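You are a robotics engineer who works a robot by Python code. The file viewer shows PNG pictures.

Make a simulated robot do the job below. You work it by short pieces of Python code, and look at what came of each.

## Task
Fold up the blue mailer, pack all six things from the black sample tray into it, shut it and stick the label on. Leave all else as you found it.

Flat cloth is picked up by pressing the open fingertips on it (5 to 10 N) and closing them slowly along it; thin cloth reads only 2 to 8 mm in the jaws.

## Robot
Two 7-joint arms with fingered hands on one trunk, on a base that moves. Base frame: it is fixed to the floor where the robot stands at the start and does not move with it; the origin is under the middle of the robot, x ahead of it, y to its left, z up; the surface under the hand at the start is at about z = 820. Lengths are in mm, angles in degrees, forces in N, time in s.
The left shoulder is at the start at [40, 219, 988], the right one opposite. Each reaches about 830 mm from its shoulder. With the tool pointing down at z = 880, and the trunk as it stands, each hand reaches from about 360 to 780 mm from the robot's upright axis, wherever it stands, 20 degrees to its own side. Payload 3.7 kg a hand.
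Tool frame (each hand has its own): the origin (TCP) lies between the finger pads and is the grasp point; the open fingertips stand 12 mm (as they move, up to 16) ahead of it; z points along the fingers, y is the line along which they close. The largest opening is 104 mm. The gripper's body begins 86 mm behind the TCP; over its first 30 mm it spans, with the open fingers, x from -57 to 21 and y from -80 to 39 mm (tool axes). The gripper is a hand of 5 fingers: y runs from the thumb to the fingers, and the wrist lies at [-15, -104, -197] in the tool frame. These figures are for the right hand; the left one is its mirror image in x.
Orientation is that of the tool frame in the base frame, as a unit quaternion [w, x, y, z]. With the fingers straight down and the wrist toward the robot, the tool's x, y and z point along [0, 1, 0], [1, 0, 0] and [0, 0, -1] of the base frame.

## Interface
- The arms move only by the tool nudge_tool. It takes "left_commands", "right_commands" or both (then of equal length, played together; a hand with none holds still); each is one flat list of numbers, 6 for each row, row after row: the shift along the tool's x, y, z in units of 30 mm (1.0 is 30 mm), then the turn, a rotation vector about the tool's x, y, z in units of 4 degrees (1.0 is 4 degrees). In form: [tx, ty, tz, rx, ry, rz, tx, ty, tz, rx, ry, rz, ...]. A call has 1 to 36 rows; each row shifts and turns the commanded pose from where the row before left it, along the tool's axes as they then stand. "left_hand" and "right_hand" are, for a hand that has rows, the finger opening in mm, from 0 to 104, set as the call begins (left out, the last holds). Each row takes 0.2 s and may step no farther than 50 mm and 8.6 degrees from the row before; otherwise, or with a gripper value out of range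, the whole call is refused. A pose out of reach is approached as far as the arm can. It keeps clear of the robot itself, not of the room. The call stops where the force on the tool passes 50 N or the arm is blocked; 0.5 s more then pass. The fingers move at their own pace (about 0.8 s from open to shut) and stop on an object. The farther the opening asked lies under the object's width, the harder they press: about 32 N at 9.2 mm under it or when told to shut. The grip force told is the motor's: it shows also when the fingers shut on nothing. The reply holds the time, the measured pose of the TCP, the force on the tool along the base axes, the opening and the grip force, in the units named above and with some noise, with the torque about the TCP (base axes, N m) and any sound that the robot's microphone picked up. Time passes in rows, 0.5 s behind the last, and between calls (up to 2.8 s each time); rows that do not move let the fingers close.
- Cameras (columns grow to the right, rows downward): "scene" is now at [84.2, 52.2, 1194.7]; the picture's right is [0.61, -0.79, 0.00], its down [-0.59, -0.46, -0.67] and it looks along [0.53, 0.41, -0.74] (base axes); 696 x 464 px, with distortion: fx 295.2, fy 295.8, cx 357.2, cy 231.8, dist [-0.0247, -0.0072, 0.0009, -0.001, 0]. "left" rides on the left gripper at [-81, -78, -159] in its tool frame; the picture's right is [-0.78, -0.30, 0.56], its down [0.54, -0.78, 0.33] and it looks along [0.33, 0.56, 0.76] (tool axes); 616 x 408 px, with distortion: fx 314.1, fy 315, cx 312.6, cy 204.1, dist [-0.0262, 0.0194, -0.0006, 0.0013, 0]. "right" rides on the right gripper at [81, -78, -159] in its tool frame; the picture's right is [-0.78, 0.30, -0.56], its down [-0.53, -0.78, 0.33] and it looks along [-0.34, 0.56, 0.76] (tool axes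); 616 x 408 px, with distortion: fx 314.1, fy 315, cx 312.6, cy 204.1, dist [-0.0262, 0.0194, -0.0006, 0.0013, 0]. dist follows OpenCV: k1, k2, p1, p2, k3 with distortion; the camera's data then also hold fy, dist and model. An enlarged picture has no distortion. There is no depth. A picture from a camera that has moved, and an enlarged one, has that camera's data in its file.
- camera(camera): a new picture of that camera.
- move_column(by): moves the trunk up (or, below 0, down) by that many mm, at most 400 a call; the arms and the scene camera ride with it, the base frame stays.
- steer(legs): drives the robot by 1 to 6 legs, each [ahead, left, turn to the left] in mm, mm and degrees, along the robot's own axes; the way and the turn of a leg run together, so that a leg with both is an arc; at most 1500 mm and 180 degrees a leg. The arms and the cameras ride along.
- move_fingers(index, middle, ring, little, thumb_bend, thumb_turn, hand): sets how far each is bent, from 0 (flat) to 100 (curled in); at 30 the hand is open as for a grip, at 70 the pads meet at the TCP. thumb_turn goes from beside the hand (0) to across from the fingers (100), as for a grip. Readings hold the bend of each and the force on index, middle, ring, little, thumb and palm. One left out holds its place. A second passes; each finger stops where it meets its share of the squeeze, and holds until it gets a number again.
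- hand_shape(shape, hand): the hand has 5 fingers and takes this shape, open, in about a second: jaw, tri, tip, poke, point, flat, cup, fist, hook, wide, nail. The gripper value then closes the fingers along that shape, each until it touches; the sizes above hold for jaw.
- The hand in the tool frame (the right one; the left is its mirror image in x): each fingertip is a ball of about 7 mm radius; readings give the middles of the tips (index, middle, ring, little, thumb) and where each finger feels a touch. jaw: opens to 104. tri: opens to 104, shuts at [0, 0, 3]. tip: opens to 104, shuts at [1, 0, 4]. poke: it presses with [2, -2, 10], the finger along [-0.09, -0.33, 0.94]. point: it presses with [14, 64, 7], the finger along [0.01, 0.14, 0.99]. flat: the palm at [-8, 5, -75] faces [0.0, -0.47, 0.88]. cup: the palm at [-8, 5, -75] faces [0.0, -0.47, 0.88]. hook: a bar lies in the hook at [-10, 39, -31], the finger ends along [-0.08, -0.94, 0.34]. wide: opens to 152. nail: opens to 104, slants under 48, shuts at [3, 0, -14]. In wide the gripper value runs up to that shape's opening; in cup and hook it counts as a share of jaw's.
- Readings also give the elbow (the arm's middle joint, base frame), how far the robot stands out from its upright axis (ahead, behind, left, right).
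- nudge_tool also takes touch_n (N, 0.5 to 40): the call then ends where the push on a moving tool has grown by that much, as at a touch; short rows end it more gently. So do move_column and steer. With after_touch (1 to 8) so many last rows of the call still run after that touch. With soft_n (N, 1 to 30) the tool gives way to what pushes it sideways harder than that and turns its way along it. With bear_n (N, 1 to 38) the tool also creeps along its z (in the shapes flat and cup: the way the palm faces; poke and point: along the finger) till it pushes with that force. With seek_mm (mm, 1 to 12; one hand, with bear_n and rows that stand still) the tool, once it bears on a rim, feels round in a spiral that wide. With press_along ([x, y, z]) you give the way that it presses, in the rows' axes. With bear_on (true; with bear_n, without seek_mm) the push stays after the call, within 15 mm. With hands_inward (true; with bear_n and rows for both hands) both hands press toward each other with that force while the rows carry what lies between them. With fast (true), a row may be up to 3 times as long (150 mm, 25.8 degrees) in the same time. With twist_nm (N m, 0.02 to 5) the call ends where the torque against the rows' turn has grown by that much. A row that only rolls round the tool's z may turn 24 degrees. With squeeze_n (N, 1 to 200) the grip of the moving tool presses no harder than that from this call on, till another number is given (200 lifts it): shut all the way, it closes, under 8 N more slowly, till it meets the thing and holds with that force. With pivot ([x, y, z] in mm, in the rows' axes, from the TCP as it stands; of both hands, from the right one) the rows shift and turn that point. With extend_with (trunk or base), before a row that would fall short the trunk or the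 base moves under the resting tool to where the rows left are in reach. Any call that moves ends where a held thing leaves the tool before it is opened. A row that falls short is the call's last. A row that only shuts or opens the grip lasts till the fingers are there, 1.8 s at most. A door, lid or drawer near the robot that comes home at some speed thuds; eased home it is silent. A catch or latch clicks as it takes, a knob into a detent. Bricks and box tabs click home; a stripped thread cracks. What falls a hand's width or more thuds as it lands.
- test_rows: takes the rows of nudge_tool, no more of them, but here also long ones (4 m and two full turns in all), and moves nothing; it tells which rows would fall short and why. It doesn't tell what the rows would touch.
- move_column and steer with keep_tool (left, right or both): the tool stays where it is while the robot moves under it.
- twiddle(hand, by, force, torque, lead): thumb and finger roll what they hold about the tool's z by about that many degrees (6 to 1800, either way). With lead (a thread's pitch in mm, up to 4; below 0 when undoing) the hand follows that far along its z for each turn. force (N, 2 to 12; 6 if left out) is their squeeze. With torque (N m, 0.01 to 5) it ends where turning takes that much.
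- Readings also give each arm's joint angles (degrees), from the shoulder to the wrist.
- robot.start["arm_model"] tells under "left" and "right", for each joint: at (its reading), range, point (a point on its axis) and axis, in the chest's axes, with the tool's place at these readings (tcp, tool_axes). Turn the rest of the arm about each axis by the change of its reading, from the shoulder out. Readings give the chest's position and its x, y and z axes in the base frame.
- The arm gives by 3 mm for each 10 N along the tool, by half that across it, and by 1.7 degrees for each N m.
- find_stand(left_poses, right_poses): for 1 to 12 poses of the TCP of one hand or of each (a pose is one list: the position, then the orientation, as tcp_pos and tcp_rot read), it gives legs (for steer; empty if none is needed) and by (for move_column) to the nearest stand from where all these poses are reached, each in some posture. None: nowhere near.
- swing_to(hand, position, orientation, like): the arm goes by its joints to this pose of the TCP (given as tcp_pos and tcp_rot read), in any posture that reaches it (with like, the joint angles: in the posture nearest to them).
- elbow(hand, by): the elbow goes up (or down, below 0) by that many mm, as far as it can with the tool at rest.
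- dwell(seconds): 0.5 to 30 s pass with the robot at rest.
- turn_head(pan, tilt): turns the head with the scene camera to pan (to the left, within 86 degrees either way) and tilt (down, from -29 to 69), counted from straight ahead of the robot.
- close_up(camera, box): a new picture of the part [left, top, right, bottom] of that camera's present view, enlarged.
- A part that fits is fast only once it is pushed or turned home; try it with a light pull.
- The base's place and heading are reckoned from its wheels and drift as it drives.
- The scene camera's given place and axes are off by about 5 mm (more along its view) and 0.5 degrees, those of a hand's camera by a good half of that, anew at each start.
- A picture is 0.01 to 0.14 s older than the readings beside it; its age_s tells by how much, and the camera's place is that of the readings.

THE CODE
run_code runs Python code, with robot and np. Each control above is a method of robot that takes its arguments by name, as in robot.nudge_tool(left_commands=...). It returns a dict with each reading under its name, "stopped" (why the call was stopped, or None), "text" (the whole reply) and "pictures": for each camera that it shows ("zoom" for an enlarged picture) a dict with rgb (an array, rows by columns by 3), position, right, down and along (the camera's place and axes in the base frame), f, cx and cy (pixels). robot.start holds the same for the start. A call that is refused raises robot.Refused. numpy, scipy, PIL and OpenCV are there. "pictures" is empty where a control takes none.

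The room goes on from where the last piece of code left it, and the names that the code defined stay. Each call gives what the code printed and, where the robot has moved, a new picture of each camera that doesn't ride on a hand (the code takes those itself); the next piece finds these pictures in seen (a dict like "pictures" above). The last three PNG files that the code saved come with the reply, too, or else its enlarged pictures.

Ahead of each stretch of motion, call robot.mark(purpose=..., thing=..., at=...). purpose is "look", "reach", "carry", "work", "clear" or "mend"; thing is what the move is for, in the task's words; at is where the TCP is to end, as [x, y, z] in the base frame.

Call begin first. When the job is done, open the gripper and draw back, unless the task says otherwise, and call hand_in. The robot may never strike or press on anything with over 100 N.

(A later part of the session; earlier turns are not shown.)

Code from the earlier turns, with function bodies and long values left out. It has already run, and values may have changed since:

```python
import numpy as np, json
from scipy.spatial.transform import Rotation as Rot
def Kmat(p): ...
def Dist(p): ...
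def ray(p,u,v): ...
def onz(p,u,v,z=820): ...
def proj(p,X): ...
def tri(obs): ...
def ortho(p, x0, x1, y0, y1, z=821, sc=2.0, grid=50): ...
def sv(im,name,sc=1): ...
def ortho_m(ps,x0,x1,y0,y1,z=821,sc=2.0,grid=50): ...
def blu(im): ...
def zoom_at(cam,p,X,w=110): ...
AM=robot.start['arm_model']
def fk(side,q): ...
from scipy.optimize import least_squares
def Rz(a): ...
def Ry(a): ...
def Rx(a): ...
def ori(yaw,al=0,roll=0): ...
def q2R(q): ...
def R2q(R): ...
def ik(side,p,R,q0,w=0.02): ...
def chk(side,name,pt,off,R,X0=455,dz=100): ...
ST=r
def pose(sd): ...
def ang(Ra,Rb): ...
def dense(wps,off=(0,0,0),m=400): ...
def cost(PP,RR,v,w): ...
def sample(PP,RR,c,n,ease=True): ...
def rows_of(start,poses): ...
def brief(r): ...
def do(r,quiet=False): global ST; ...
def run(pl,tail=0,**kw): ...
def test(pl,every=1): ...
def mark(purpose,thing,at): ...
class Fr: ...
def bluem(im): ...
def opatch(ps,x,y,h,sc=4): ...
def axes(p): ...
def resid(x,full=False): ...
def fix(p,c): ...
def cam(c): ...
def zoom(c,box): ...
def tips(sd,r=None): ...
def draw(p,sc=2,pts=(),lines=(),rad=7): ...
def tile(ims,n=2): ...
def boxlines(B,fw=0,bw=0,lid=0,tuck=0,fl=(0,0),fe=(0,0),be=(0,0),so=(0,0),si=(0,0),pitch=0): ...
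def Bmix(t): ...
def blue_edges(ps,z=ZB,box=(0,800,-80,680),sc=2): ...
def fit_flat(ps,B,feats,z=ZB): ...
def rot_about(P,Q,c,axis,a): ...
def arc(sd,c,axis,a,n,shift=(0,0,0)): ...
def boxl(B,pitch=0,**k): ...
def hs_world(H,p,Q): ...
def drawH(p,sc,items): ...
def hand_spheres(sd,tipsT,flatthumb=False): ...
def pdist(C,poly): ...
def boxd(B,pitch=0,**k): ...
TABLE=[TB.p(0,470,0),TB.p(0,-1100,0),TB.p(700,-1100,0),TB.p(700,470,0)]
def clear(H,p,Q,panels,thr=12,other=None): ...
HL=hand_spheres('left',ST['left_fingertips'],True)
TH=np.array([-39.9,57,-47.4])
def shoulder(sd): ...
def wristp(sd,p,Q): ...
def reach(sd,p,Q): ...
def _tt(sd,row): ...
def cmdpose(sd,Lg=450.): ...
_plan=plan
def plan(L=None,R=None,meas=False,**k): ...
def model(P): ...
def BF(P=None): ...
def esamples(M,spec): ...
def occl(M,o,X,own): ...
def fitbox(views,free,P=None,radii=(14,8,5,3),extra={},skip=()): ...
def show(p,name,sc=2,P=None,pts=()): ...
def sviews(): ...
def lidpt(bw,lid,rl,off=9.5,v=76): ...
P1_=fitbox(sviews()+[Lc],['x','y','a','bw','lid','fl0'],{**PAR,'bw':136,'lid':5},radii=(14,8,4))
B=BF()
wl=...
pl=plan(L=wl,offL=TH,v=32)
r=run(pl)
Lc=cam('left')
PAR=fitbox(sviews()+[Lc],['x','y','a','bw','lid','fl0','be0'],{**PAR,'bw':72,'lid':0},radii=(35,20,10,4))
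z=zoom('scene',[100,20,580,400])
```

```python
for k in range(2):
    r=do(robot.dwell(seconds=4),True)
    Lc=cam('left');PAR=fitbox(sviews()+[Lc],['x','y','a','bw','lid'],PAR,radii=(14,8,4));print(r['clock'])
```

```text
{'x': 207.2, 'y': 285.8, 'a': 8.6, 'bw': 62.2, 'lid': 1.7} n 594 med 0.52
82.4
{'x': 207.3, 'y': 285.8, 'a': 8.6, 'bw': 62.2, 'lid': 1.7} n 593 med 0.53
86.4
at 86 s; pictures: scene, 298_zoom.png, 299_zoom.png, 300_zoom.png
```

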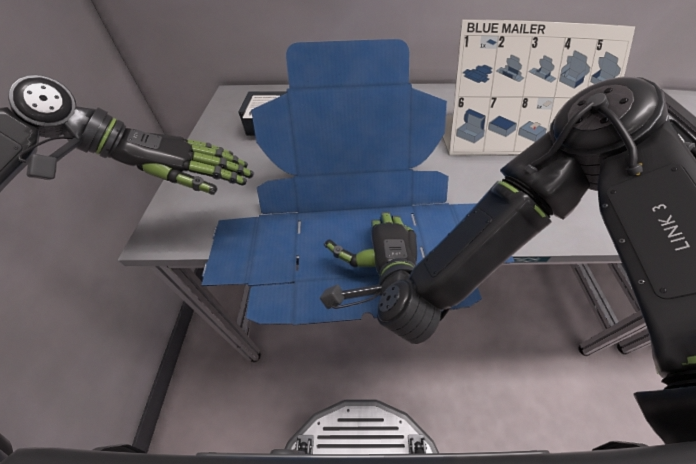

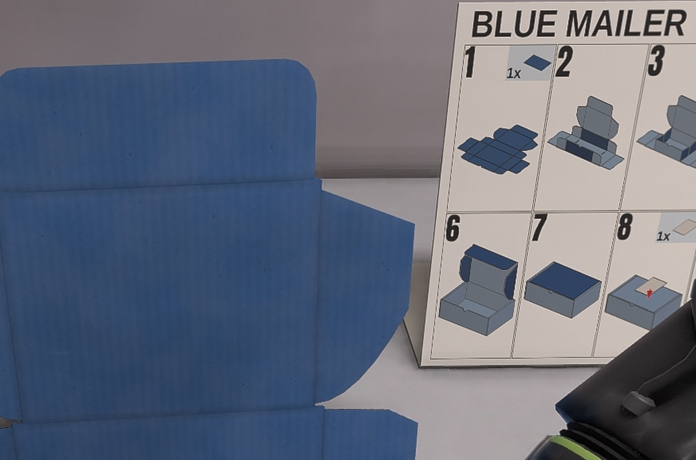

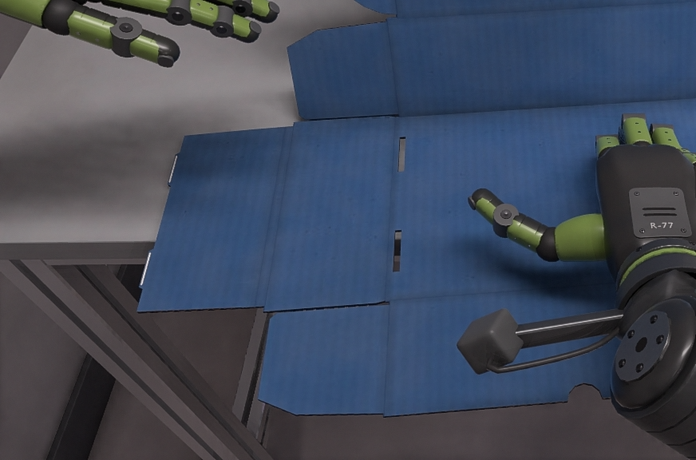

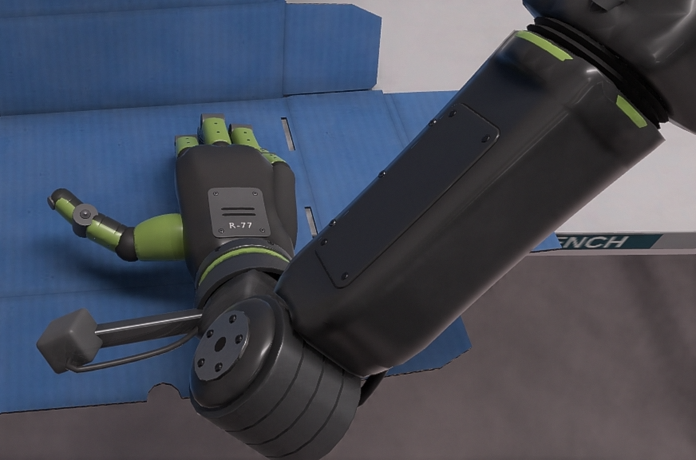

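```python
B=BF()
mark('reach','the front wall of the blue mailer',B.p(-180,-170,-30))
r=do(robot.hand_shape(shape='flat',hand='right'),True);r=do(robot.hand_shape(shape='jaw',hand='left'))
print(r['right_fingertips'],r['left_fingertips'])
FLAT_L=[[-10.5,96.1,-24.2],[9.8,105.2,-20.1],[32.4,98.4,-24.0],[54.9,76.2,-36.0],[-39.9,57.0,-47.4]]
mir=lambda T:[[-a,b,c] for a,b,c in T]
FLAT_R=mir(FLAT_L);JAW80_R=[[5.4,46.7,3.3],[-11.9,47.8,3.8],[-26.4,48.1,0.6],[-42.2,48.5,-15.1],[-0.1,-48.1,2.7]];JAW80_L=mir(JAW80_R)
HLf=hand_spheres('left',FLAT_L,True);HRf=hand_spheres('right',FLAT_R,True);HLj=hand_spheres('left',JAW80_L);HRj=hand_spheres('right',JAW80_R)
def arm_q(sd,poses):
    q=np.array(ST[sd+'_joint angles']);C=np.array(ST['chest axes']).T;c=np.array(ST['chest position']);out=[]
    for p,Q in poses:
        q,e=ik(sd,C.T@(p-c),C.T@Q,q,w=.05);out.append((q.copy(),e,c+C@fk(sd,q)[2][3]))
    return out
def withfore(H,sd,p,Q,el):
    w_=wristp(sd,p,Q);return H+[('forearm',Q.T@(w_+(el-w_)*t-p),42) for t in np.linspace(.15,1,7)]
def audit(pl,H,M,offs={},thr=12,step=1,arm=True):
    n=len(next(iter(pl.values()))[1]);A={sd:arm_q(sd,pl[sd][1]) for sd in pl} if arm else {}
    for i in list(range(0,n,step)):
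        cur={}
        for sd in('left','right'):
            if sd not in H: continue
            p,Q=pl[sd][1][i] if sd in pl else pose(sd);el=A[sd][i][2] if sd in A else np.array(ST[sd+'_elbow'])
            cur[sd]=(withfore(H[sd],sd,p,Q,el) if (arm or sd not in pl) else H[sd],p,Q)
        Mi=M(i/(max(n-1,1))) if callable(M) else M;s_=''
        for sd in pl:
            Hh,p,Q=cur[sd];ot=cur.get('left' if sd=='right' else 'right')
            s_+=f" {sd[0]} {np.round(B.inv(p+Q@np.array(offs.get(sd,(0,0,0)),float))).astype(int)} r{reach(sd,p,Q):.0f}"+(f" IK{A[sd][i][1]:.0f}" if arm and A[sd][i][1]>1 else '')+' '+clear(Hh,p,Q,Mi,thr,ot)+' |'
        print(i,s_)
    for sd in A: print(sd,np.round(A[sd][-1][0]))
LT=np.array(FLAT_R[3])
def fwpt(phi,r_=66,v=-85,off=8.7):
    a=np.radians(phi);return B.p(-84.2-r_*np.cos(a)-off*np.sin(a),v,1.2+r_*np.sin(a)-off*np.cos(a))
print(B.inv(tips('right')))
wr=[(B.p(-10,-130,85),B.r(20,24)),(B.p(-120,-150,75),B.r(52,26)),(B.p(-192,-125,35),B.r(66,30)),(B.p(-196,-105,-15),B.r(68,32)),(B.p(-160,-88,-24),B.r(66,32))]
wl=[(B.p(20,200,130),B.r(-86,2)),(B.p(15,75,95),B.r(-88,1.5)),(B.p(15,45,22),B.r(-88,1.5))]
pl=plan(L=wl,R=wr,offR=LT,v=34);t=test(pl)
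audit(pl,{'left':HLj,'right':HRf},model(PAR),{'right':LT})
```

```text
t 88.2 stopped: None
  l [202.4, 580.6, 925.2] F [-0.4, -0.4, -0.1] open 97.0 ff [0.0, 0.0, 0.0, 0.1, 0.0, 0.1] q [70, 66, -61, 90, 117, -77, -58]
  r [192.8, 243.8, 803.4] F [-0.7, -0.3, -0.2] open 0.0 ff [0.0, 0.1, 0.0, 0.0, 0.0, 0.1] q [98, 9, -136, 125, -164, 92, -40]
[[12.4, 95.6, -24.9], [-11.4, 106.2, -19.9], [-33.3, 98.8, -24.3], [-53.4, 72.7, -32.8], [40.0, 56.7, -47.4]] [[-6.2, 60.3, 2.0], [10.5, 61.3, 3.9], [28.2, 63.3, -1.6], [45.1, 59.0, -21.0], [-8.2, -53.8, 3.9]]
[[ 54.90138786 -33.56392475  47.99537187]
 [ 65.03833421 -58.07588436  47.54132946]
 [ 55.04306318 -79.37851935  47.69065985]
 [ 26.60884566 -97.55313296  43.37224647]
 [ 11.97053198  -3.17974081  51.86357297]]
15 rows: right hand would fall short: row 2, 3, 4, 5, 6, 7, 8, 9, 10, 11, 12, 13, 14 (row 2: joint 3, 5 at its end (1 is at the shoulder); short by 12.0 mm and 3.0 degrees; another posture of the arm reaches the last pose; with extend_with the robot looks for a place from which the rows are in reach)
left fingertips at the last pose, as now bent (base frame): [[220.0, 270.0, 842.0], [237.0, 274.0, 841.0], [254.0, 276.0, 844.0], [268.0, 283.0, 862.0], [202.0, 387.0, 839.0]]
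right fingertips at the last pose, as now bent (base frame): [[3.0, 215.0, 797.0], [28.0, 219.0, 798.0], [47.0, 205.0, 798.0], [61.0, 175.0, 792.0], [-36.0, 179.0, 795.0]]
0  l [ 36 286 111] r459  | r [  26 -104   54] r305  |
1  l [ 32 268 118] r451  | r [  19 -112   67] r278 IK13  |
2  l [ 28 247 124] r442  | r [   7 -121   79] r251 IK29  |
3  l [ 24 224 128] r435  | r [  -6 -128   85] r232 IK16  |
4  l [ 20 202 130] r429  | r [ -23 -135   85] r222 IK14  |
5  l [ 18 179 129] r424  | r [ -44 -142   83] r217 IK17  |
6  l [ 16 156 126] r421  | r [ -69 -148   81] r217 IK15  |
7  l [ 15 134 120] r420  | r [ -95 -151   79] r222 IK11  |
8  l [ 15 112 114] r421  | r [-119 -150   75] r231 IK10  |
9  l [ 15  91 105] r423  | r [-153 -142   65] r237 IK20  |
10  l [15 72 92] r426  | r [-184 -131   47] r250 IK17  |
11  l [15 59 73] r428  | r [-195 -119   18] r277 IK5  |
12  l [15 51 51] r431  | r [-196 -107  -13] r303 IK1  |
13  l [15 47 32] r434  | r [-175  -93  -23] r312  |
14  l [15 45 22] r436 floor:thumb 8; table:thumb 10 | r [-160  -88  -24] r317  |
left [ 69.  37. -73.  97.  93. -61. -31.]
right [  25.   75.  -85.  125. -161.  -13. -165.]
at 88 s; pictures: scene
```

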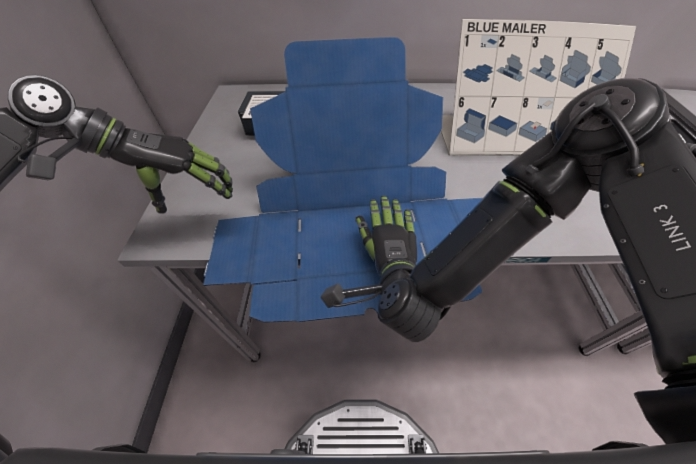

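```python
Lc=cam('left');PAR=fitbox(sviews()+[Lc],['x','y','a','bw','lid'],{**PAR,'x':213,'a':7.5},radii=(20,14,8,4));B=BF()
z=zoom('scene',[100,20,580,400]);show(z,'z1.png')
wr=[(B.p(50,-135,95),B.r(22,15)),(B.p(15,-175,105),B.r(52,12)),(B.p(-100,-175,80),B.r(74,17)),(B.p(-188,-145,35),B.r(78,26)),(B.p(-198,-110,-15),B.r(73,31)),(B.p(-160,-88,-24),B.r(66,31))]
wl=[(B.p(20,200,130),B.r(-86,2)),(B.p(15,75,95),B.r(-88,1.5)),(B.p(15,45,22),B.r(-88,1.5))]
pl=plan(L=wl,R=wr,offR=LT,v=34);t=test(pl)
audit(pl,{'left':HLj,'right':HRf},model(PAR),{'right':LT})
```

```text
{'x': 217.2, 'y': 284.8, 'a': 10.1, 'bw': 61.3, 'lid': 0.7} n 609 med 0.57
21 rows: right hand would fall short: row 3, 4, 5, 6, 7, 8, 9, 10, 11, 12, 13, 14, 17, 18 (row 3: joint 3, 5 at its end (1 is at the shoulder); short by 20.0 mm and 7.0 degrees; another posture of the arm reaches the last pose; with extend_with the robot looks for a place from which the rows are in reach)
left fingertips at the last pose, as now bent (base frame): [[230.0, 269.0, 842.0], [247.0, 273.0, 841.0], [264.0, 276.0, 844.0], [278.0, 283.0, 862.0], [210.0, 386.0, 839.0]]
right fingertips at the last pose, as now bent (base frame): [[15.0, 208.0, 797.0], [40.0, 214.0, 797.0], [59.0, 200.0, 797.0], [74.0, 170.0, 792.0], [-23.0, 172.0, 795.0]]
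0  l [ 36 290 110] r461  | r [  24 -101   53] r313  |
1  l [ 33 278 115] r455  | r [  34 -108   65] r301 IK6  |
2  l [ 31 263 120] r449  | r [  43 -117   78] r293 IK13  |
3  l [ 28 248 124] r444  | r [  48 -125   87] r290 IK2  |
4  l [ 25 232 127] r439  | r [  50 -133   94] r291  |
5  l [ 23 217 129] r434  | r [  48 -141   98] r295  |
6  l [ 20 201 130] r430  | r [  42 -151  101] r302  |
7  l [ 18 185 129] r427  | r [  34 -161  103] r312  |
8  l [ 17 169 128] r424  | r [  25 -170  105] r324 IK4  |
9  l [ 16 153 125] r423  | r [  14 -175  105] r338 IK27  |
10  l [ 15 138 121] r423  | r [ -11 -179  102] r342 IK47  |
11  l [ 15 122 117] r424  | r [ -46 -180   94] r338 IK66  |
12  l [ 15 107 112] r425  | r [ -83 -177   85] r334 IK84  |
13  l [ 15  93 106] r427  | r [-115 -172   75] r328 IK92  |
14  l [15 79 98] r430  | r [-146 -163   64] r316 IK84  |
15  l [15 67 87] r432  | r [-174 -153   49] r310 IK73  |
16  l [15 59 73] r433  | r [-191 -141   27] r314 IK52  |
17  l [15 53 58] r435  | r [-197 -126    2] r320 IK24  |
18  l [15 49 42] r438  | r [-196 -106  -17] r324  |
19  l [15 46 29] r440  | r [-174  -93  -23] r323  |
20  l [15 45 22] r441 floor:thumb 8; table:thumb 10 | r [-160  -88  -24] r324  |
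left [ 70.  36. -74.  95.  92. -61. -30.]
right [  49.   75. -109.  124. -152.  -16. -170.]
at 88 s; pictures: scene, z1.png
```

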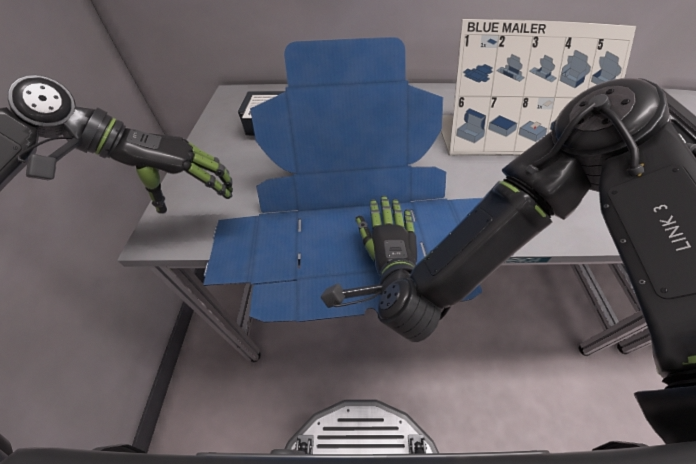

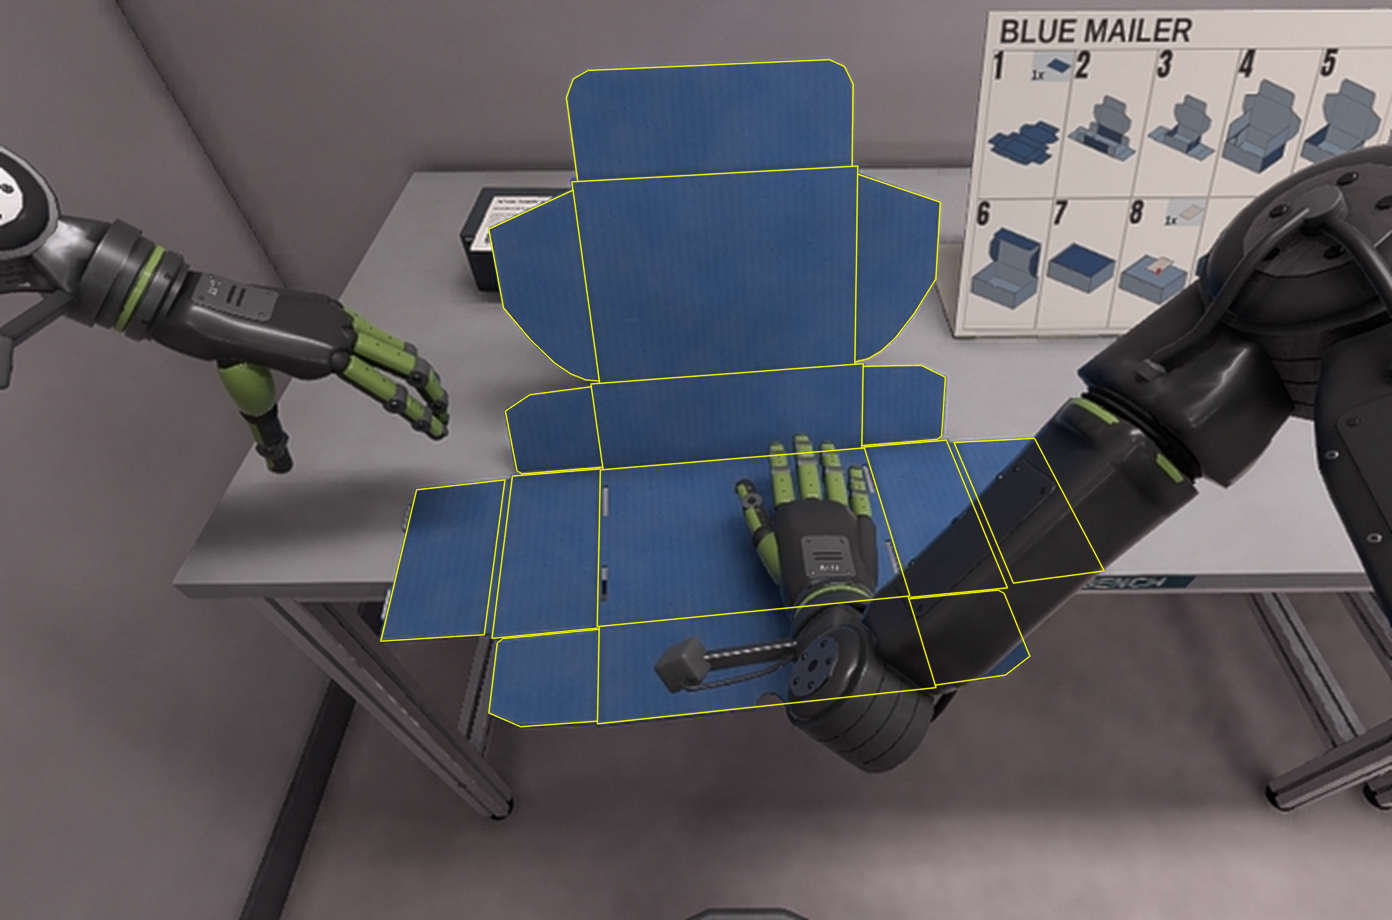

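```python
def family(sd,p,Q,sw=range(-30,151,15),br=1):
    """postures by swivel angle: 0 elbow down, 90 elbow out, 180 up"""
    C=np.array(ST['chest axes']).T;c=np.array(ST['chest position']);pc,Qc=C.T@(p-c),C.T@Q
    S_=np.array(AM[sd]['point'][1]);W_=pc+Qc@np.array([15 if sd=='left' else -15,-104.4,-197.3]);d=np.linalg.norm(W_-S_);n=(W_-S_)/d
    a=(317.8**2-293.5**2+d*d)/(2*d);h=np.sqrt(max(317.8**2-a*a,0));e1=np.array([0,0,-1.]);e1-=n*(e1@n);e1/=np.linalg.norm(e1);e2=np.cross(n,e1)*(1 if sd=='left' else -1)
    out=[];sg=1 if sd=='left' else -1
    for s_ in sw:
        E=S_+n*a+h*(e1*np.cos(np.radians(s_))+e2*np.sin(np.radians(s_)));best=None
        for q0 in([40,40,-30,100,100*sg,-70*sg*br,0],[90,20,-100,100,130*sg,-70*sg*br,60*sg],[20,60,-30,110,60*sg,-40*sg*br,-100*sg]):
            def f(q):
                pp,RR,pts=fk(sd,q);return np.r_[pp-pc,200*Rot.from_matrix(RR@Qc.T).as_rotvec(),(pts[3]-E)*.3]
            s2=least_squares(f,q0,max_nfev=40);q=(s2.x+180)%360-180
            if s2.cost<200 and q[3]>0 and -90<q[1]<=90+60:
                if q[5]*-sg*br<0: q[4]=(q[4]+360)%360-180;q[5]*=-1;q[6]=(q[6]+360)%360-180
                best=q;break
        if best is not None:
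            rg=np.array(AM[sd]['range']);out.append((s_,np.round(best).astype(int).tolist(),round(float(np.minimum(best-rg[:,0],rg[:,1]-best).min())),np.round(E).astype(int).tolist()))
    return out
for nm,(p,Q) in[('now',pose('right')),('row8',pl['right'][1][8]),('row13',pl['right'][1][13]),('end',pl['right'][1][-1])]:
    print(nm)
    for o in family('right',p,Q,sw=range(0,151,25)): print('  ',o)
C=np.array(ST['chest axes']).T;print(C.T@(np.array(ST['right_elbow'])-ST['chest position']))
```

```text
now
   (0, [0, 0, -37, 125, 147, 70, -148], 17, [55, -210, -317])
   (25, [15, 15, -52, 125, 152, 81, -128], 12, [131, -290, -296])
   (50, [35, 25, -72, 125, 161, 91, -107], 3, [214, -340, -238])
   (75, [59, 28, -96, 125, 172, 96, -85], -8, [287, -350, -153])
   (100, [81, 21, -119, 125, -175, 96, -62], -11, [337, -318, -57])
   (125, [98, 8, -136, 125, -163, 92, -39], 1, [355, -251, 31])
   (150, [111, -9, -150, 125, -154, 83, -18], -3, [337, -161, 96])
row8
   (0, [21, 6, 14, 124, -131, 111, 145], 4, [169, -257, -288])
   (25, [17, 27, 2, 124, -117, 92, 158], 14, [144, -363, -264])
   (50, [20, 48, -13, 124, -108, 71, 167], 5, [133, -452, -197])
   (75, [38, 67, -42, 124, -101, 49, 173], -1, [137, -507, -100])
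   (100, [99, 72, -113, 124, -95, 27, 178], -6, [155, -517, 10])
   (125, [133, 56, -158, 124, -81, 4, 176], -11, [185, -481, 112])
   (150, [140, 36, -176, 124, 92, 19, 12], -29, [220, -405, 186])
row13
   (0, [10, 7, 34, 123, -101, 130, 123], -15, [112, -270, -305])
   (25, [0, 26, 23, 123, -89, 108, 126], 7, [58, -365, -283])
   (50, [-8, 46, 14, 123, -79, 85, 123], 21, [28, -451, -219])
   (75, [-15, 66, 7, 123, -67, 64, 116], 21, [27, -512, -126])
   (100, [-14, 87, -8, 123, -47, 45, 101], 21, [55, -538, -21])
   (125, [-31, 109, -5, 123, -11, 33, 69], 21, [108, -522, 76])
   (150, [143, 50, 167, 123, 32, 37, 30], -20, [175, -469, 146])
end
   (0, [-19, -11, 28, 124, -110, 106, 97], 9, [-46, -171, -302])
   (25, [-27, 9, 15, 124, -99, 84, 102], 20, [-84, -276, -287])
   (50, [-30, 30, 3, 124, -89, 61, 104], 20, [-81, -380, -247])
   (75, [-28, 51, -12, 124, -76, 38, 100], 20, [-37, -465, -189])
   (100, [-8, 70, -44, 124, -44, 18, 76], 20, [38, -514, -123])
   (125, [62, 73, -124, 124, 42, 18, -3], 20, [132, -519, -62])
   (150, [91, 55, -164, 124, 75, 38, -28], -17, [226, -478, -17])
[ 354.23792 -255.66657   29.30998]
at 88 s; pictures: none, as the robot has not moved
```

```python
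CR=cmdpose('right')
def tryR(wr,off=LT,v=45,w=8,verbose=True):
    pl=_plan(R=wr,offR=off,v=v,w=w,start={'right':CR});t=test(pl);return pl,t
tail=[(B.p(-188,-145,35),B.r(70,26)),(B.p(-198,-110,-15),B.r(68,31)),(B.p(-160,-88,-24),B.r(62,31))]
cands={
 'A':[(B.p(50,-150,60),B.r(-5,-5)),(B.p(45,-260,70),B.r(0,-15)),(B.p(20,-300,70),B.r(45,-15)),(B.p(-40,-260,70),B.r(80,0)),(B.p(-130,-200,60),B.r(80,18))],
 'B':[(B.p(50,-130,50),B.r(0,-10)),(B.p(40,-150,50),B.r(35,-25)),(B.p(20,-170,50),B.r(80,-20)),(B.p(-60,-190,60),B.r(85,5))],
 'C':[(B.p(60,-200,60),B.r(-10,10)),(B.p(60,-330,60),B.r(-10,5)),(B.p(30,-370,60),B.r(30,5)),(B.p(-60,-300,60),B.r(65,12))],
}
for k,w_ in cands.items():
    print(k);pl,t=tryR(w_+tail)
    A=arm_q('right',pl['right'][1])
    for a in A[::3]: print('   ',np.round(a[0]).astype(int),round(a[1]))
```

```text
A
26 rows: right hand would fall short: row 12, 13, 14, 15, 16, 17, 18, 23, 24, 25, 26 (row 12: joint 7 at its end (1 is at the shoulder); short by 18.0 mm and 8.0 degrees; another posture of the arm reaches the last pose; with extend_with the robot looks for a place from which the rows are in reach)
right fingertips at the last pose, as now bent (base frame): [[18.0, 213.0, 797.0], [43.0, 216.0, 798.0], [61.0, 201.0, 797.0], [73.0, 170.0, 792.0], [-23.0, 179.0, 796.0]]
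    [ 100   10 -135  125 -160   87  -42] 0
    [ 114   23 -130  121 -128   60  -69] 0
    [ 123   43 -135  116 -101   50 -112] 0
    [ 126   60 -137  114  -88   49 -159] 0
    [ 132   64 -145  120  -97   48 -170] 56
    [ 127   68 -145  128 -115   42 -170] 115
    [ 116   76 -145  137 -132   30 -170] 134
    [  88   89 -145  128 -162  -22 -162] 66
    [  32   78  -94  126 -155  -15 -170] 1
B
26 rows: right hand would fall short: row 12, 13, 14, 15, 16, 21, 22, 23 (row 12: joint 7 at its end (1 is at the shoulder); short by 9.0 mm and 5.0 degrees; another posture of the arm reaches the last pose; with extend_with the robot looks for a place from which the rows are in reach)
right fingertips at the last pose, as now bent (base frame): [[18.0, 212.0, 797.0], [43.0, 216.0, 798.0], [62.0, 200.0, 797.0], [74.0, 170.0, 792.0], [-22.0, 178.0, 796.0]]
    [ 100   11 -135  125 -161   87  -42] 0
    [ 114   21 -132  121 -131   57  -68] 0
    [ 119   29 -131  115 -100   47 -112] 0
    [ 118   37 -128  109  -80   53 -157] 0
    [ 121   43 -133  117  -90   49 -170] 42
    [ 125   44 -145  125 -110   37 -170] 95
    [ 117   66 -145  135 -128   27 -170] 119
    [  90   88 -145  131 -162  -15 -162] 65
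    [  32   78  -94  126 -155  -15 -170] 1
C
23 rows: right hand would fall short: row 10, 11, 12, 13, 14, 15 (row 10: joint 3, 7 at its end (1 is at the shoulder); short by 9.0 mm and 3.0 degrees; another posture of the arm reaches the last pose; with extend_with the robot looks for a place from which the rows are in reach)
right fingertips at the last pose, as now bent (base frame): [[18.0, 212.0, 797.0], [43.0, 216.0, 798.0], [61.0, 201.0, 797.0], [73.0, 170.0, 792.0], [-23.0, 178.0, 796.0]]
    [ 101   12 -136  125 -161   86  -42] 0
    [ 117   34 -143  122 -147   57  -61] 0
    [ 121   62 -145  119 -139   39 -101] 0
    [ 126   80 -145  114 -102   28 -170] 13
    [ 122   86 -145  123 -120   27 -170] 85
    [ -31  121  -19  110 -162  -42 -135] 0
    [ -27  109  -28  129 -162  -28 -151] 0
    [ -64   92    2  134 -154  -16 -170] 54
at 88 s; pictures: scene
```

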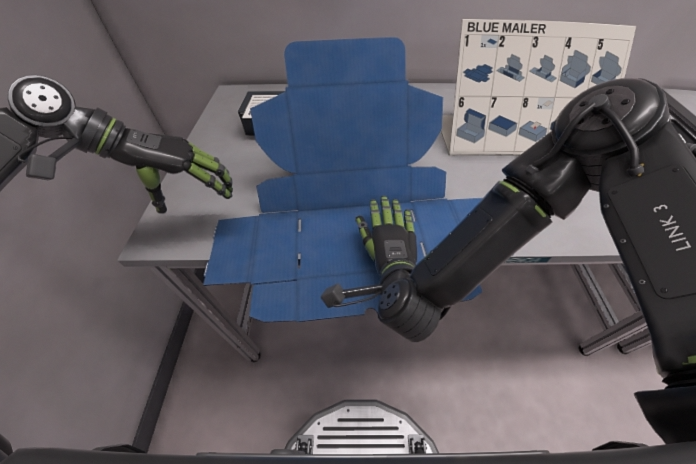

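```python
def fkw(sd,q):
    C=np.array(ST['chest axes']).T;c=np.array(ST['chest position']);p,Q,pts=fk(sd,q);return c+C@p,C@Q,c+C@pts[3]
def ikw(sd,p,Q,q0):
    C=np.array(ST['chest axes']).T;c=np.array(ST['chest position']);return ik(sd,C.T@(p-c),C.T@Q,q0,w=.05)
def simswing(sd,qa,qb,H,M,pr=False):
    pa,pb=fkw(sd,qa)[0],fkw(sd,qb)[0];dev=0;sink=0;mc=1e9;lo=np.full(3,1e9);hi=-lo
    for t in np.linspace(0,1,21):
        p,Q,el=fkw(sd,qa+(qb-qa)*t);e=pb-pa;s_=np.clip((p-pa)@e/(e@e+1e-9),0,1);dev=max(dev,np.linalg.norm(p-pa-s_*e));sink=max(sink,min(pa[2],pb[2])-p[2])
        Hh=withfore(H,sd,p,Q,el);C_,R_=hs_world(Hh,p,Q);mc=min(mc,min((pdist(C_,pp)-R_).min() for pp in list(M.values())+[TABLE]))
        Cb=B.inv(C_[:len(H)]);lo=np.minimum(lo,Cb.min(0));hi=np.maximum(hi,Cb.max(0))
    return round(dev),round(sink),round(mc),np.round(lo).astype(int).tolist(),np.round(hi).astype(int).tolist()
M=model(PAR)
for nmA,wA in {'A1':[(B.p(45,-150,90),B.r(-5,10)),(B.p(30,-250,150),B.r(10,5))],'A2':[(B.p(45,-150,90),B.r(-5,10)),(B.p(30,-230,190),B.r(25,10))],'A3':[(B.p(45,-150,90),B.r(-5,10)),(B.p(20,-300,200),B.r(25,5))]}.items():
    plA,t=tryR(wA);qa=arm_q('right',plA['right'][1])[-1][0];print(nmA,np.round(qa))
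    for nmE,(pt,Q) in {'E1':(B.p(-120,-180,130),B.r(70,15)),'E2':(B.p(-60,-220,170),B.r(60,5)),'E3':(B.p(-100,-220,180),B.r(50,10))}.items():
        for q0 in([20,60,-20,122,100,-60,-40],[60,75,-70,122,85,-40,-10]):
            qb,e=ikw('right',pt-Q@LT,Q,q0);print('   ',nmE,np.round(qb).astype(int),round(e),simswing('right',qa,qb,HRf,M))
```

```text
7 rows: every row is in reach
right fingertips at the last pose, as now bent (base frame): [[286.0, 114.0, 961.0], [304.0, 96.0, 957.0], [304.0, 72.0, 960.0], [288.0, 44.0, 967.0], [238.0, 126.0, 980.0]]
A1 [ 139.   57. -145.  132. -121.   42. -110.]
    E1 [-10  57  21 130 107 -80 -44] 0 (316, 5, 92, [-315, -369, 108], [54, 46, 360])
    E1 [ 65  96 -77 130 131 -46 -64] 0 (188, 16, 63, [-315, -369, 72], [52, -72, 328])
    E2 [ 20  84  -9 124 113 -66 -33] 0 (259, 0, 92, [-266, -368, 113], [64, -33, 358])
    E2 [ 68  89 -61 124 117 -61 -36] 0 (235, 0, 92, [-266, -368, 111], [55, -67, 357])
    E3 [ -3  57  29 138  98 -86 -15] 0 (355, 0, 92, [-322, -352, 124], [52, 58, 387])
    E3 [ 71 102 -67 138 116 -46 -28] 0 (217, 3, 91, [-322, -352, 100], [52, -62, 345])
7 rows: every row is in reach
right fingertips at the last pose, as now bent (base frame): [[266.0, 131.0, 1003.0], [287.0, 118.0, 1000.0], [293.0, 95.0, 1002.0], [285.0, 63.0, 1007.0], [215.0, 129.0, 1018.0]]
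A2 [ 145.   67. -145.  130. -104.   34. -143.]
    E1 [-10  57  21 130 107 -80 -44] 0 (278, 3, 99, [-315, -369, 108], [71, -22, 397])
    E1 [ 65  96 -77 130 131 -46 -64] 0 (162, 13, 64, [-315, -386, 72], [42, -112, 367])
    E2 [ 20  84  -9 124 113 -66 -33] 0 (236, 5, 112, [-266, -371, 145], [76, -90, 397])
    E2 [ 68  89 -61 124 117 -61 -36] 0 (220, 5, 116, [-266, -384, 142], [69, -113, 396])
    E3 [ -3  57  29 138  98 -86 -15] 0 (321, 0, 117, [-322, -352, 169], [45, -8, 417])
    E3 [ 71 102 -67 138 116 -46 -28] 0 (198, 1, 117, [-322, -372, 161], [42, -112, 384])
9 rows: every row is in reach
right fingertips at the last pose, as now bent (base frame): [[267.0, 60.0, 1011.0], [289.0, 47.0, 1007.0], [295.0, 24.0, 1010.0], [286.0, -7.0, 1017.0], [218.0, 59.0, 1030.0]]
A3 [ 150.   78. -143.  123.  -85.   49. -170.]
    E1 [-10  57  21 130 107 -80 -44] 0 (295, 0, 107, [-315, -369, 116], [82, -93, 426])
    E1 [ 65  96 -77 130 131 -46 -64] 0 (191, 8, 79, [-315, -422, 87], [41, -134, 394])
    E2 [ 20  84  -9 124 113 -66 -33] 0 (254, 0, 130, [-266, -413, 155], [78, -162, 425])
    E2 [ 68  89 -61 124 117 -61 -36] 0 (241, 0, 136, [-266, -424, 153], [71, -169, 423])
    E3 [ -3  57  29 138  98 -86 -15] 0 (334, 0, 141, [-322, -352, 169], [54, -76, 449])
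    E3 [ 71 102 -67 138 116 -46 -28] 0 (223, 0, 142, [-322, -410, 169], [31, -161, 410])
at 88 s; pictures: scene
```

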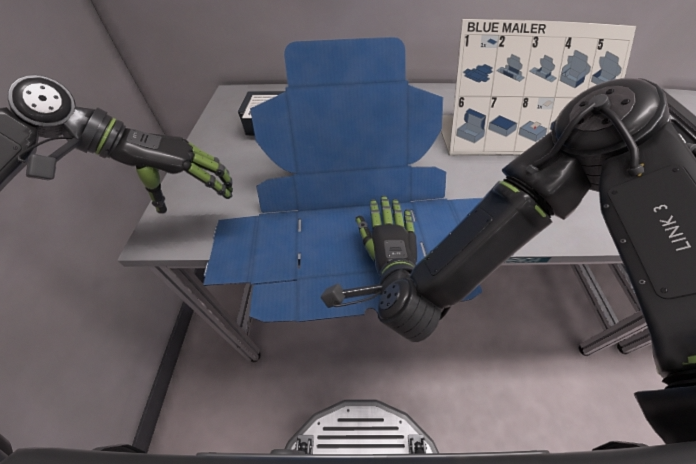

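```python
SPR_L=[[-10.5,96.1,-24.2],[9.8,105.2,-20.1],[32.4,98.4,-24.0],[54.9,76.2,-36.0],[0.5,-83.3,-13.9]]
HLs=hand_spheres('left',SPR_L)
mark('reach','the floor of the blue mailer',B.p(25,80,0))
r=do(robot.move_fingers(index=0,middle=0,ring=0,little=0,thumb_bend=0,thumb_turn=100,hand='left'),True)
wl=[(B.p(28,200,95),B.r(-88,0)),(B.p(25,100,50),B.r(-90,-2)),(B.p(25,80,-2),B.r(-90,-2))]
wr=[(B.p(45,-150,90),B.r(-5,10)),(B.p(30,-230,190),B.r(25,10))]
pl=plan(L=wl,R=wr,offR=LT,v=32);t=test(pl)
audit(pl,{'left':HLs,'right':HRf},model(PAR),{'right':LT},arm=False)
print(ST['left_fingertips'])
```

```text
10 rows: every row is in reach
left fingertips at the last pose, as now bent (base frame): [[233.0, 270.0, 839.0], [257.0, 264.0, 834.0], [277.0, 278.0, 838.0], [294.0, 301.0, 853.0], [212.0, 445.0, 828.0]]
right fingertips at the last pose, as now bent (base frame): [[266.0, 131.0, 1003.0], [288.0, 118.0, 1000.0], [293.0, 95.0, 1002.0], [284.0, 63.0, 1007.0], [215.0, 129.0, 1018.0]]
0  l [ 35 280 107] r457  | r [  24 -106   53] r316  |
1  l [ 32 254 105] r449  | r [  36 -122   65] r311  |
2  l [ 30 224 100] r442  | r [  44 -140   80] r310  |
3  l [ 28 194  94] r438  | r [  44 -156   97] r301  |
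4  l [ 26 165  86] r436  | r [  41 -171  113] r285  |
5  l [ 26 136  75] r437  | r [  39 -185  130] r277  |
6  l [ 25 110  60] r441  | r [  36 -199  148] r275  |
7  l [25 91 36] r446  | r [  33 -213  166] r280  |
8  l [25 83 11] r450  | r [  31 -224  182] r289  |
9  l [25 80 -2] r453 floor:middle 5; bw:little 10; so0:thumb 4; table:thumb 7 | r [  30 -230  190] r295  |
[[-12.1, 96.4, -25.4], [11.2, 106.5, -20.0], [33.3, 96.7, -24.4], [54.1, 76.9, -37.5], [-2.4, -78.4, -7.2]]
at 91 s; pictures: scene
```

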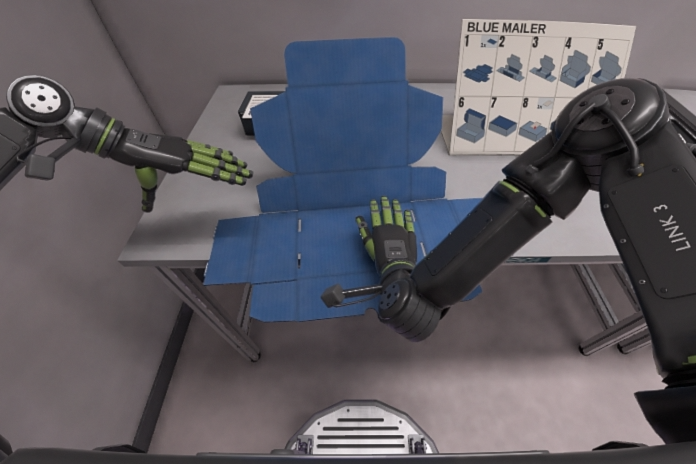

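```python
r=run(pl);print(r['left_fingertips'])
r=do(robot.nudge_tool(left_commands=[0.]*30,bear_n=7,bear_on=True));print(r.get('left_touch'))
p,Q=pose('left');hu=B.inv(p);Qb=B.R.T@Q;print(hu,B.inv(tips('left')))
```

```text
t 93.0 stopped: None
  l [226.5, 367.1, 819.4] F [-0.6, -0.7, 1.4] open 161.0 ff [0.1, 0.1, 0.1, 0.0, 1.7, 0.1] q [69, 38, -75, 92, 94, -63, -36]
  r [198.4, 66.4, 961.4] F [0.6, -0.5, -0.1] open 0.0 ff [0.0, 0.0, 0.1, 0.0, 0.0, 0.1] q [126, 73, -123, 130, -105, 43, -147]
  # left joints allow a turn about the tool's z of: [140.0, -190.0]
  # right joints allow a turn about the tool's z of: [340.0, -10.0]
[[-11.6, 96.7, -24.7], [10.3, 106.0, -20.0], [33.3, 96.7, -24.4], [54.1, 76.9, -37.5], [-3.4, -78.8, -7.2]]
t 94.5 stopped: None
  l [226.9, 366.6, 816.5] F [-0.9, -0.9, 5.6] open 160.4 ff [0.1, 0.1, 0.1, 0.0, 5.7, 0.1] q [69, 38, -75, 92, 93, -63, -36]
  r [198.5, 67.0, 961.1] F [-0.1, 0.9, 0.2] open 0.0 ff [0.0, 0.1, 0.1, 0.0, 0.0, 0.0] q [126, 73, -123, 130, -105, 43, -147]
  # left joints allow a turn about the tool's z of: [140.0, -190.0]
[None, None, None, None, [3.0, -77.8, -2.8]]
[23.85101332 78.85473526 -3.5       ] [[ 13.09921626 -19.06085408  16.31101271]
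 [ 35.08116137 -27.92045164  11.16401166]
 [ 57.99752565 -18.65102502  16.03925302]
 [ 78.61988979   0.64898929  30.12887847]
 [ 26.76117196 156.4786873    8.50970636]]
at 95 s; pictures: scene
```

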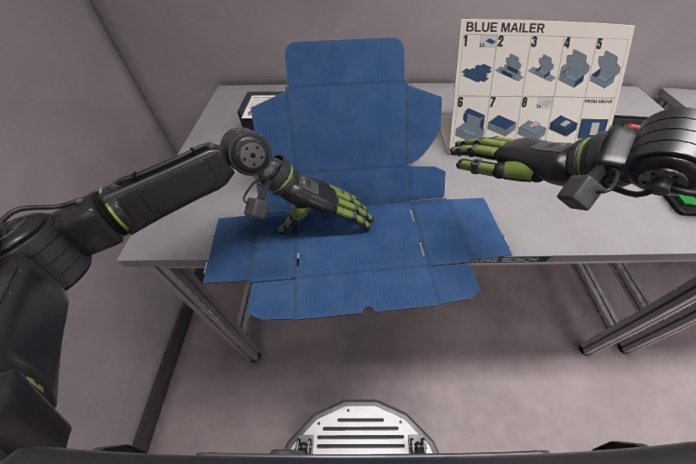

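```python
B2=Fr(204,283,2.5)
Qb2=Rx(1.4)@Qb
p,Q=pose('left');Qn=B.R@Qb2;print((Qn@np.array([10,106,-20.])-Q@np.array([10,106,-20.])))
mark('work','the blue mailer',B2.p(*hu))
p1=B.p(*hu)+[0,0,-1.5];hu2=hu+[0,0,-1.5]
ps=[(B.p(*hu)+[0,0,-.7],B.R@Rx(.7)@Qb),(p1,Qn),(p1,Qn),(p1,Qn)]
for t in (.08,.22,.4,.58,.76,.92,1):
    Bm=Fr(*(B.o[:2]*(1-t)+B2.o[:2]*t),B.a*(1-t)+B2.a*t);ps.append((Bm.p(*hu2),Bm.R@Qb2))
r=run({'left':((p,Q),ps)},tail=1,bear_n=7,bear_on=True);print(r.get('left_touch'))
Lc=cam('left');PAR=fitbox(sviews(),['x','y','a','bw','lid'],{**PAR,'x':207,'y':283,'a':4.5},radii=(25,14,8,4));B=BF()
z=zoom('scene',[100,20,580,400]);show(z,'z1.png')
```

```text
[ 0.05701835 -0.32137603 -2.61319214]
t 97.1 stopped: None
  l [225.9, 363.9, 813.1] F [1.9, 0.5, 6.8] open 157.9 ff [0.1, 5.0, 0.0, 0.0, 1.6, 0.0] q [69, 36, -75, 90, 96, -66, -44]
  r [198.2, 67.3, 961.1] F [0.4, -0.1, 1.1] open 0.0 ff [0.0, 0.1, 0.0, 0.1, 0.0, 0.0] q [126, 73, -123, 130, -105, 43, -147]
  # left joints allow a turn about the tool's z of: [130.0, -190.0]
[None, [7.8, 106.5, -14.9], None, None, [29.6, -70.7, -6.9]]
{'x': 212.8, 'y': 284.2, 'a': 4.5, 'bw': 59.6, 'lid': -1.1} n 433 med 0.6
at 97 s; pictures: scene, z1.png
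```

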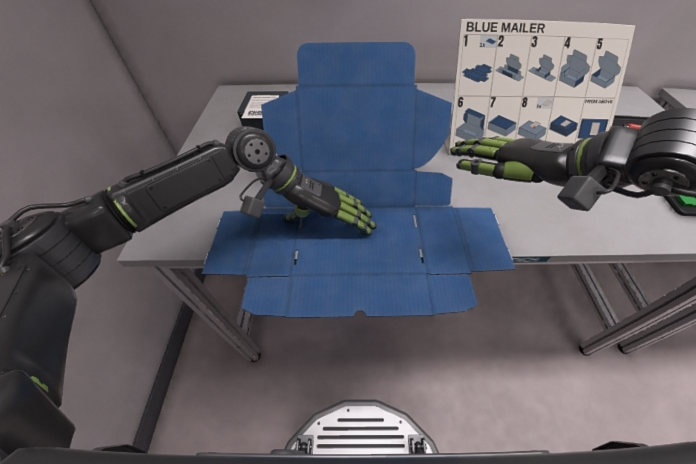

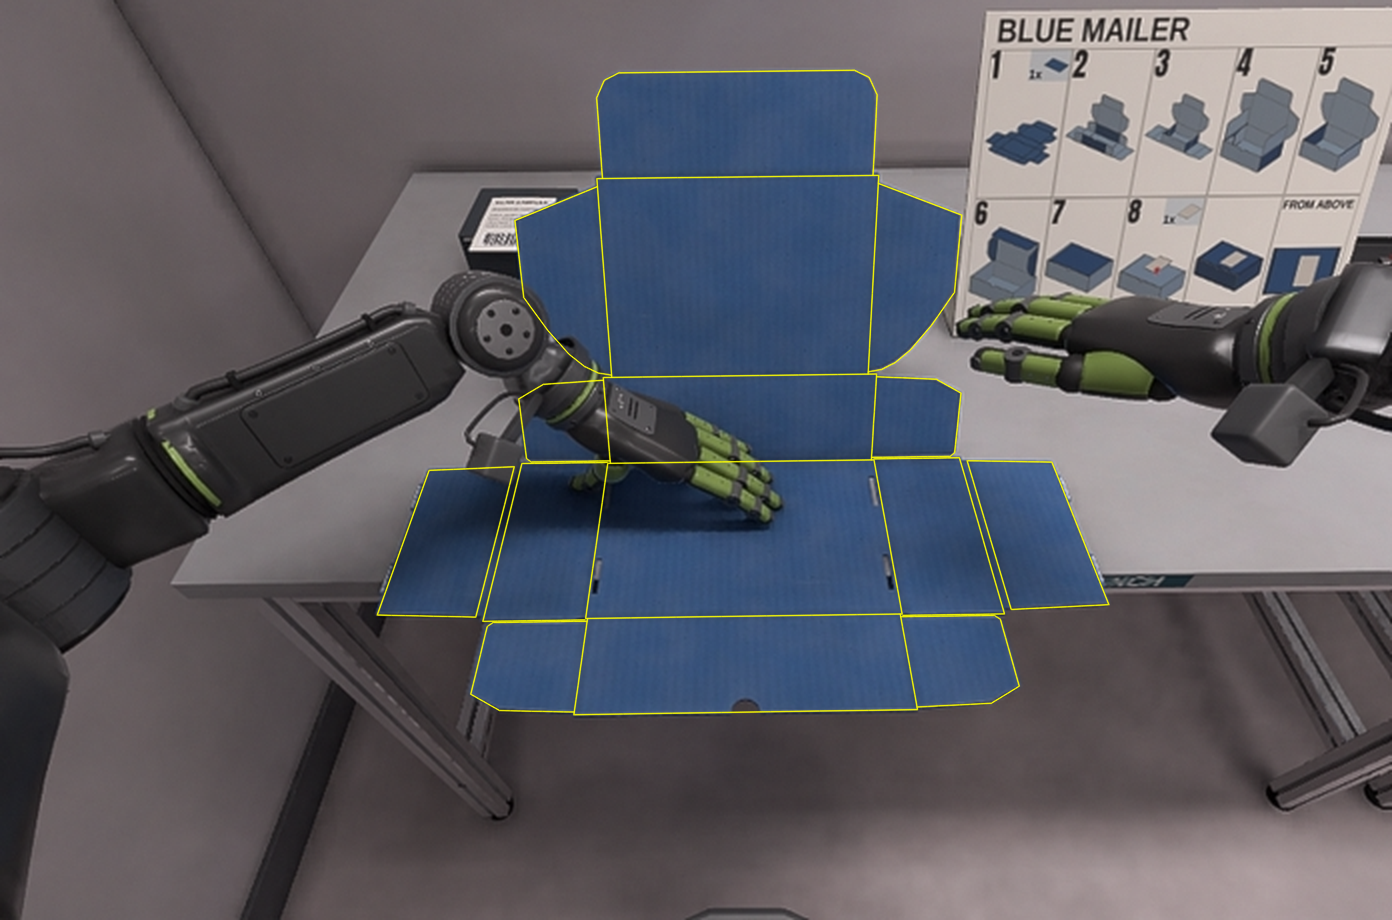

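```python
mark('work','the floor of the blue mailer',pose('left')[0])
r=do(robot.nudge_tool(left_commands=[0.]*30,bear_n=20,bear_on=True));print(r.get('left_touch'),r['left_fingertips'],r['left_moment'])
print(B.inv(tips('left')))
HLc=hand_spheres('left',ST['left_fingertips'])
qa=np.array(ST['right_joint angles']);M=model(PAR)
for pt,Q in[(B.p(-120,-180,130),B.r(72,15)),(B.p(-130,-190,110),B.r(75,18))]:
  for q0 in([65,96,-77,130,131,-46,-64],[30,80,-40,130,120,-50,-60]):
    qb,e=ikw('right',pt-Q@LT,Q,q0);print(np.round(qb).astype(int),round(e),simswing('right',qa,qb,HRf,M))
```

```text
t 98.6 stopped: None
  l [229.1, 362.3, 808.5] F [7.5, 1.0, 20.9] open 159.0 ff [0.0, 10.0, 0.0, 0.1, 10.9, 0.0] q [68, 36, -74, 89, 95, -65, -46]
  r [197.7, 68.2, 960.7] F [-0.5, -0.4, -0.1] open 0.0 ff [0.0, 0.0, 0.0, 0.0, 0.1, 0.0] q [126, 73, -123, 130, -105, 43, -147]
  # left joints allow a turn about the tool's z of: [130.0, -190.0]
[None, [8.1, 109.2, -17.6], None, None, [38.0, -70.0, -8.8]] [[-11.6, 96.7, -24.7], [7.9, 109.2, -21.9], [33.1, 100.3, -29.5], [54.1, 76.9, -37.5], [37.3, -69.4, -14.9]] [-0.28, -0.43, -0.1]
[[  6.5120654  -20.5282923    8.80888192]
 [ 25.62629477 -33.62927523   6.09770475]
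 [ 50.87315791 -25.99480977  14.83388463]
 [ 72.43796223  -3.74062126  24.43962815]
 [ 61.69619808 143.87728564   7.40266638]]
[ 64 101 -77 139 126 -40 -58] 0 (172, 6, 83, [-311, -392, 92], [65, -114, 366])
[ 35 103 -53 139 134 -34 -66] 0 (168, 7, 81, [-311, -396, 88], [65, -111, 359])
[ 63 101 -84 135 135 -40 -76] 0 (154, 12, 46, [-315, -410, 52], [65, -117, 357])
[ 36 103 -61 135 144 -35 -83] 0 (154, 14, 41, [-315, -412, 48], [65, -113, 352])
at 99 s; pictures: scene
```

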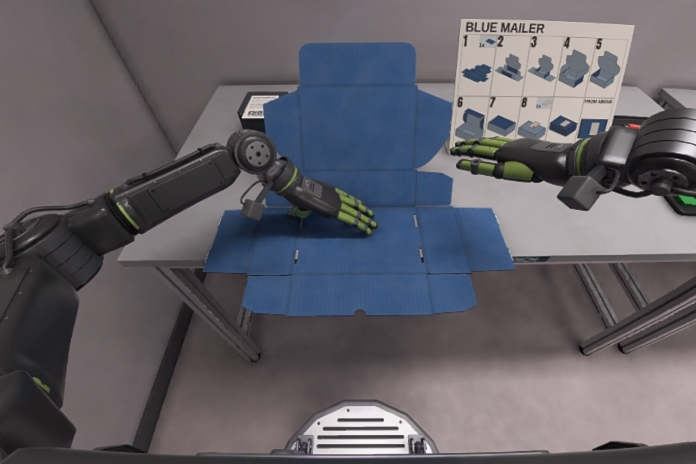

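```python
Q=B.r(72,15);pt=B.p(-110,-185,120);pE=pt-Q@LT
qb,e=ikw('right',pE,Q,[50,100,-65,136,128,-38,-62]);print(np.round(qb),simswing('right',qa,qb,HRf,M))
mark('reach','the front wall of the blue mailer',pE)
try:
    r=do(robot.swing_to(hand='right',position=[float(x) for x in pE],orientation=R2q(Q),like=[float(x) for x in qb]))
except robot.Refused as e: print('refused',e)
print(ST['right_elbow'])
```

```text
[ 49. 100. -66. 136. 129. -37. -63.] (166, 6, 72, [-301, -395, 81], [65, -113, 361])
t 105.0 stopped: None
  l [229.1, 361.4, 810.4] F [6.6, -0.9, 20.9] open 159.5 ff [0.0, 10.5, 0.0, 0.0, 10.1, 0.0] q [68, 36, -75, 89, 96, -65, -47]
  r [49.8, 40.2, 885.2] F [0.2, -0.2, -0.7] open 0.0 ff [0.1, 0.0, 0.0, 0.0, 0.1, 0.0] q [54, 99, -71, 135, 128, -38, -63]
[-195.7, -281.6, 1129.0]
at 105 s; pictures: scene
```

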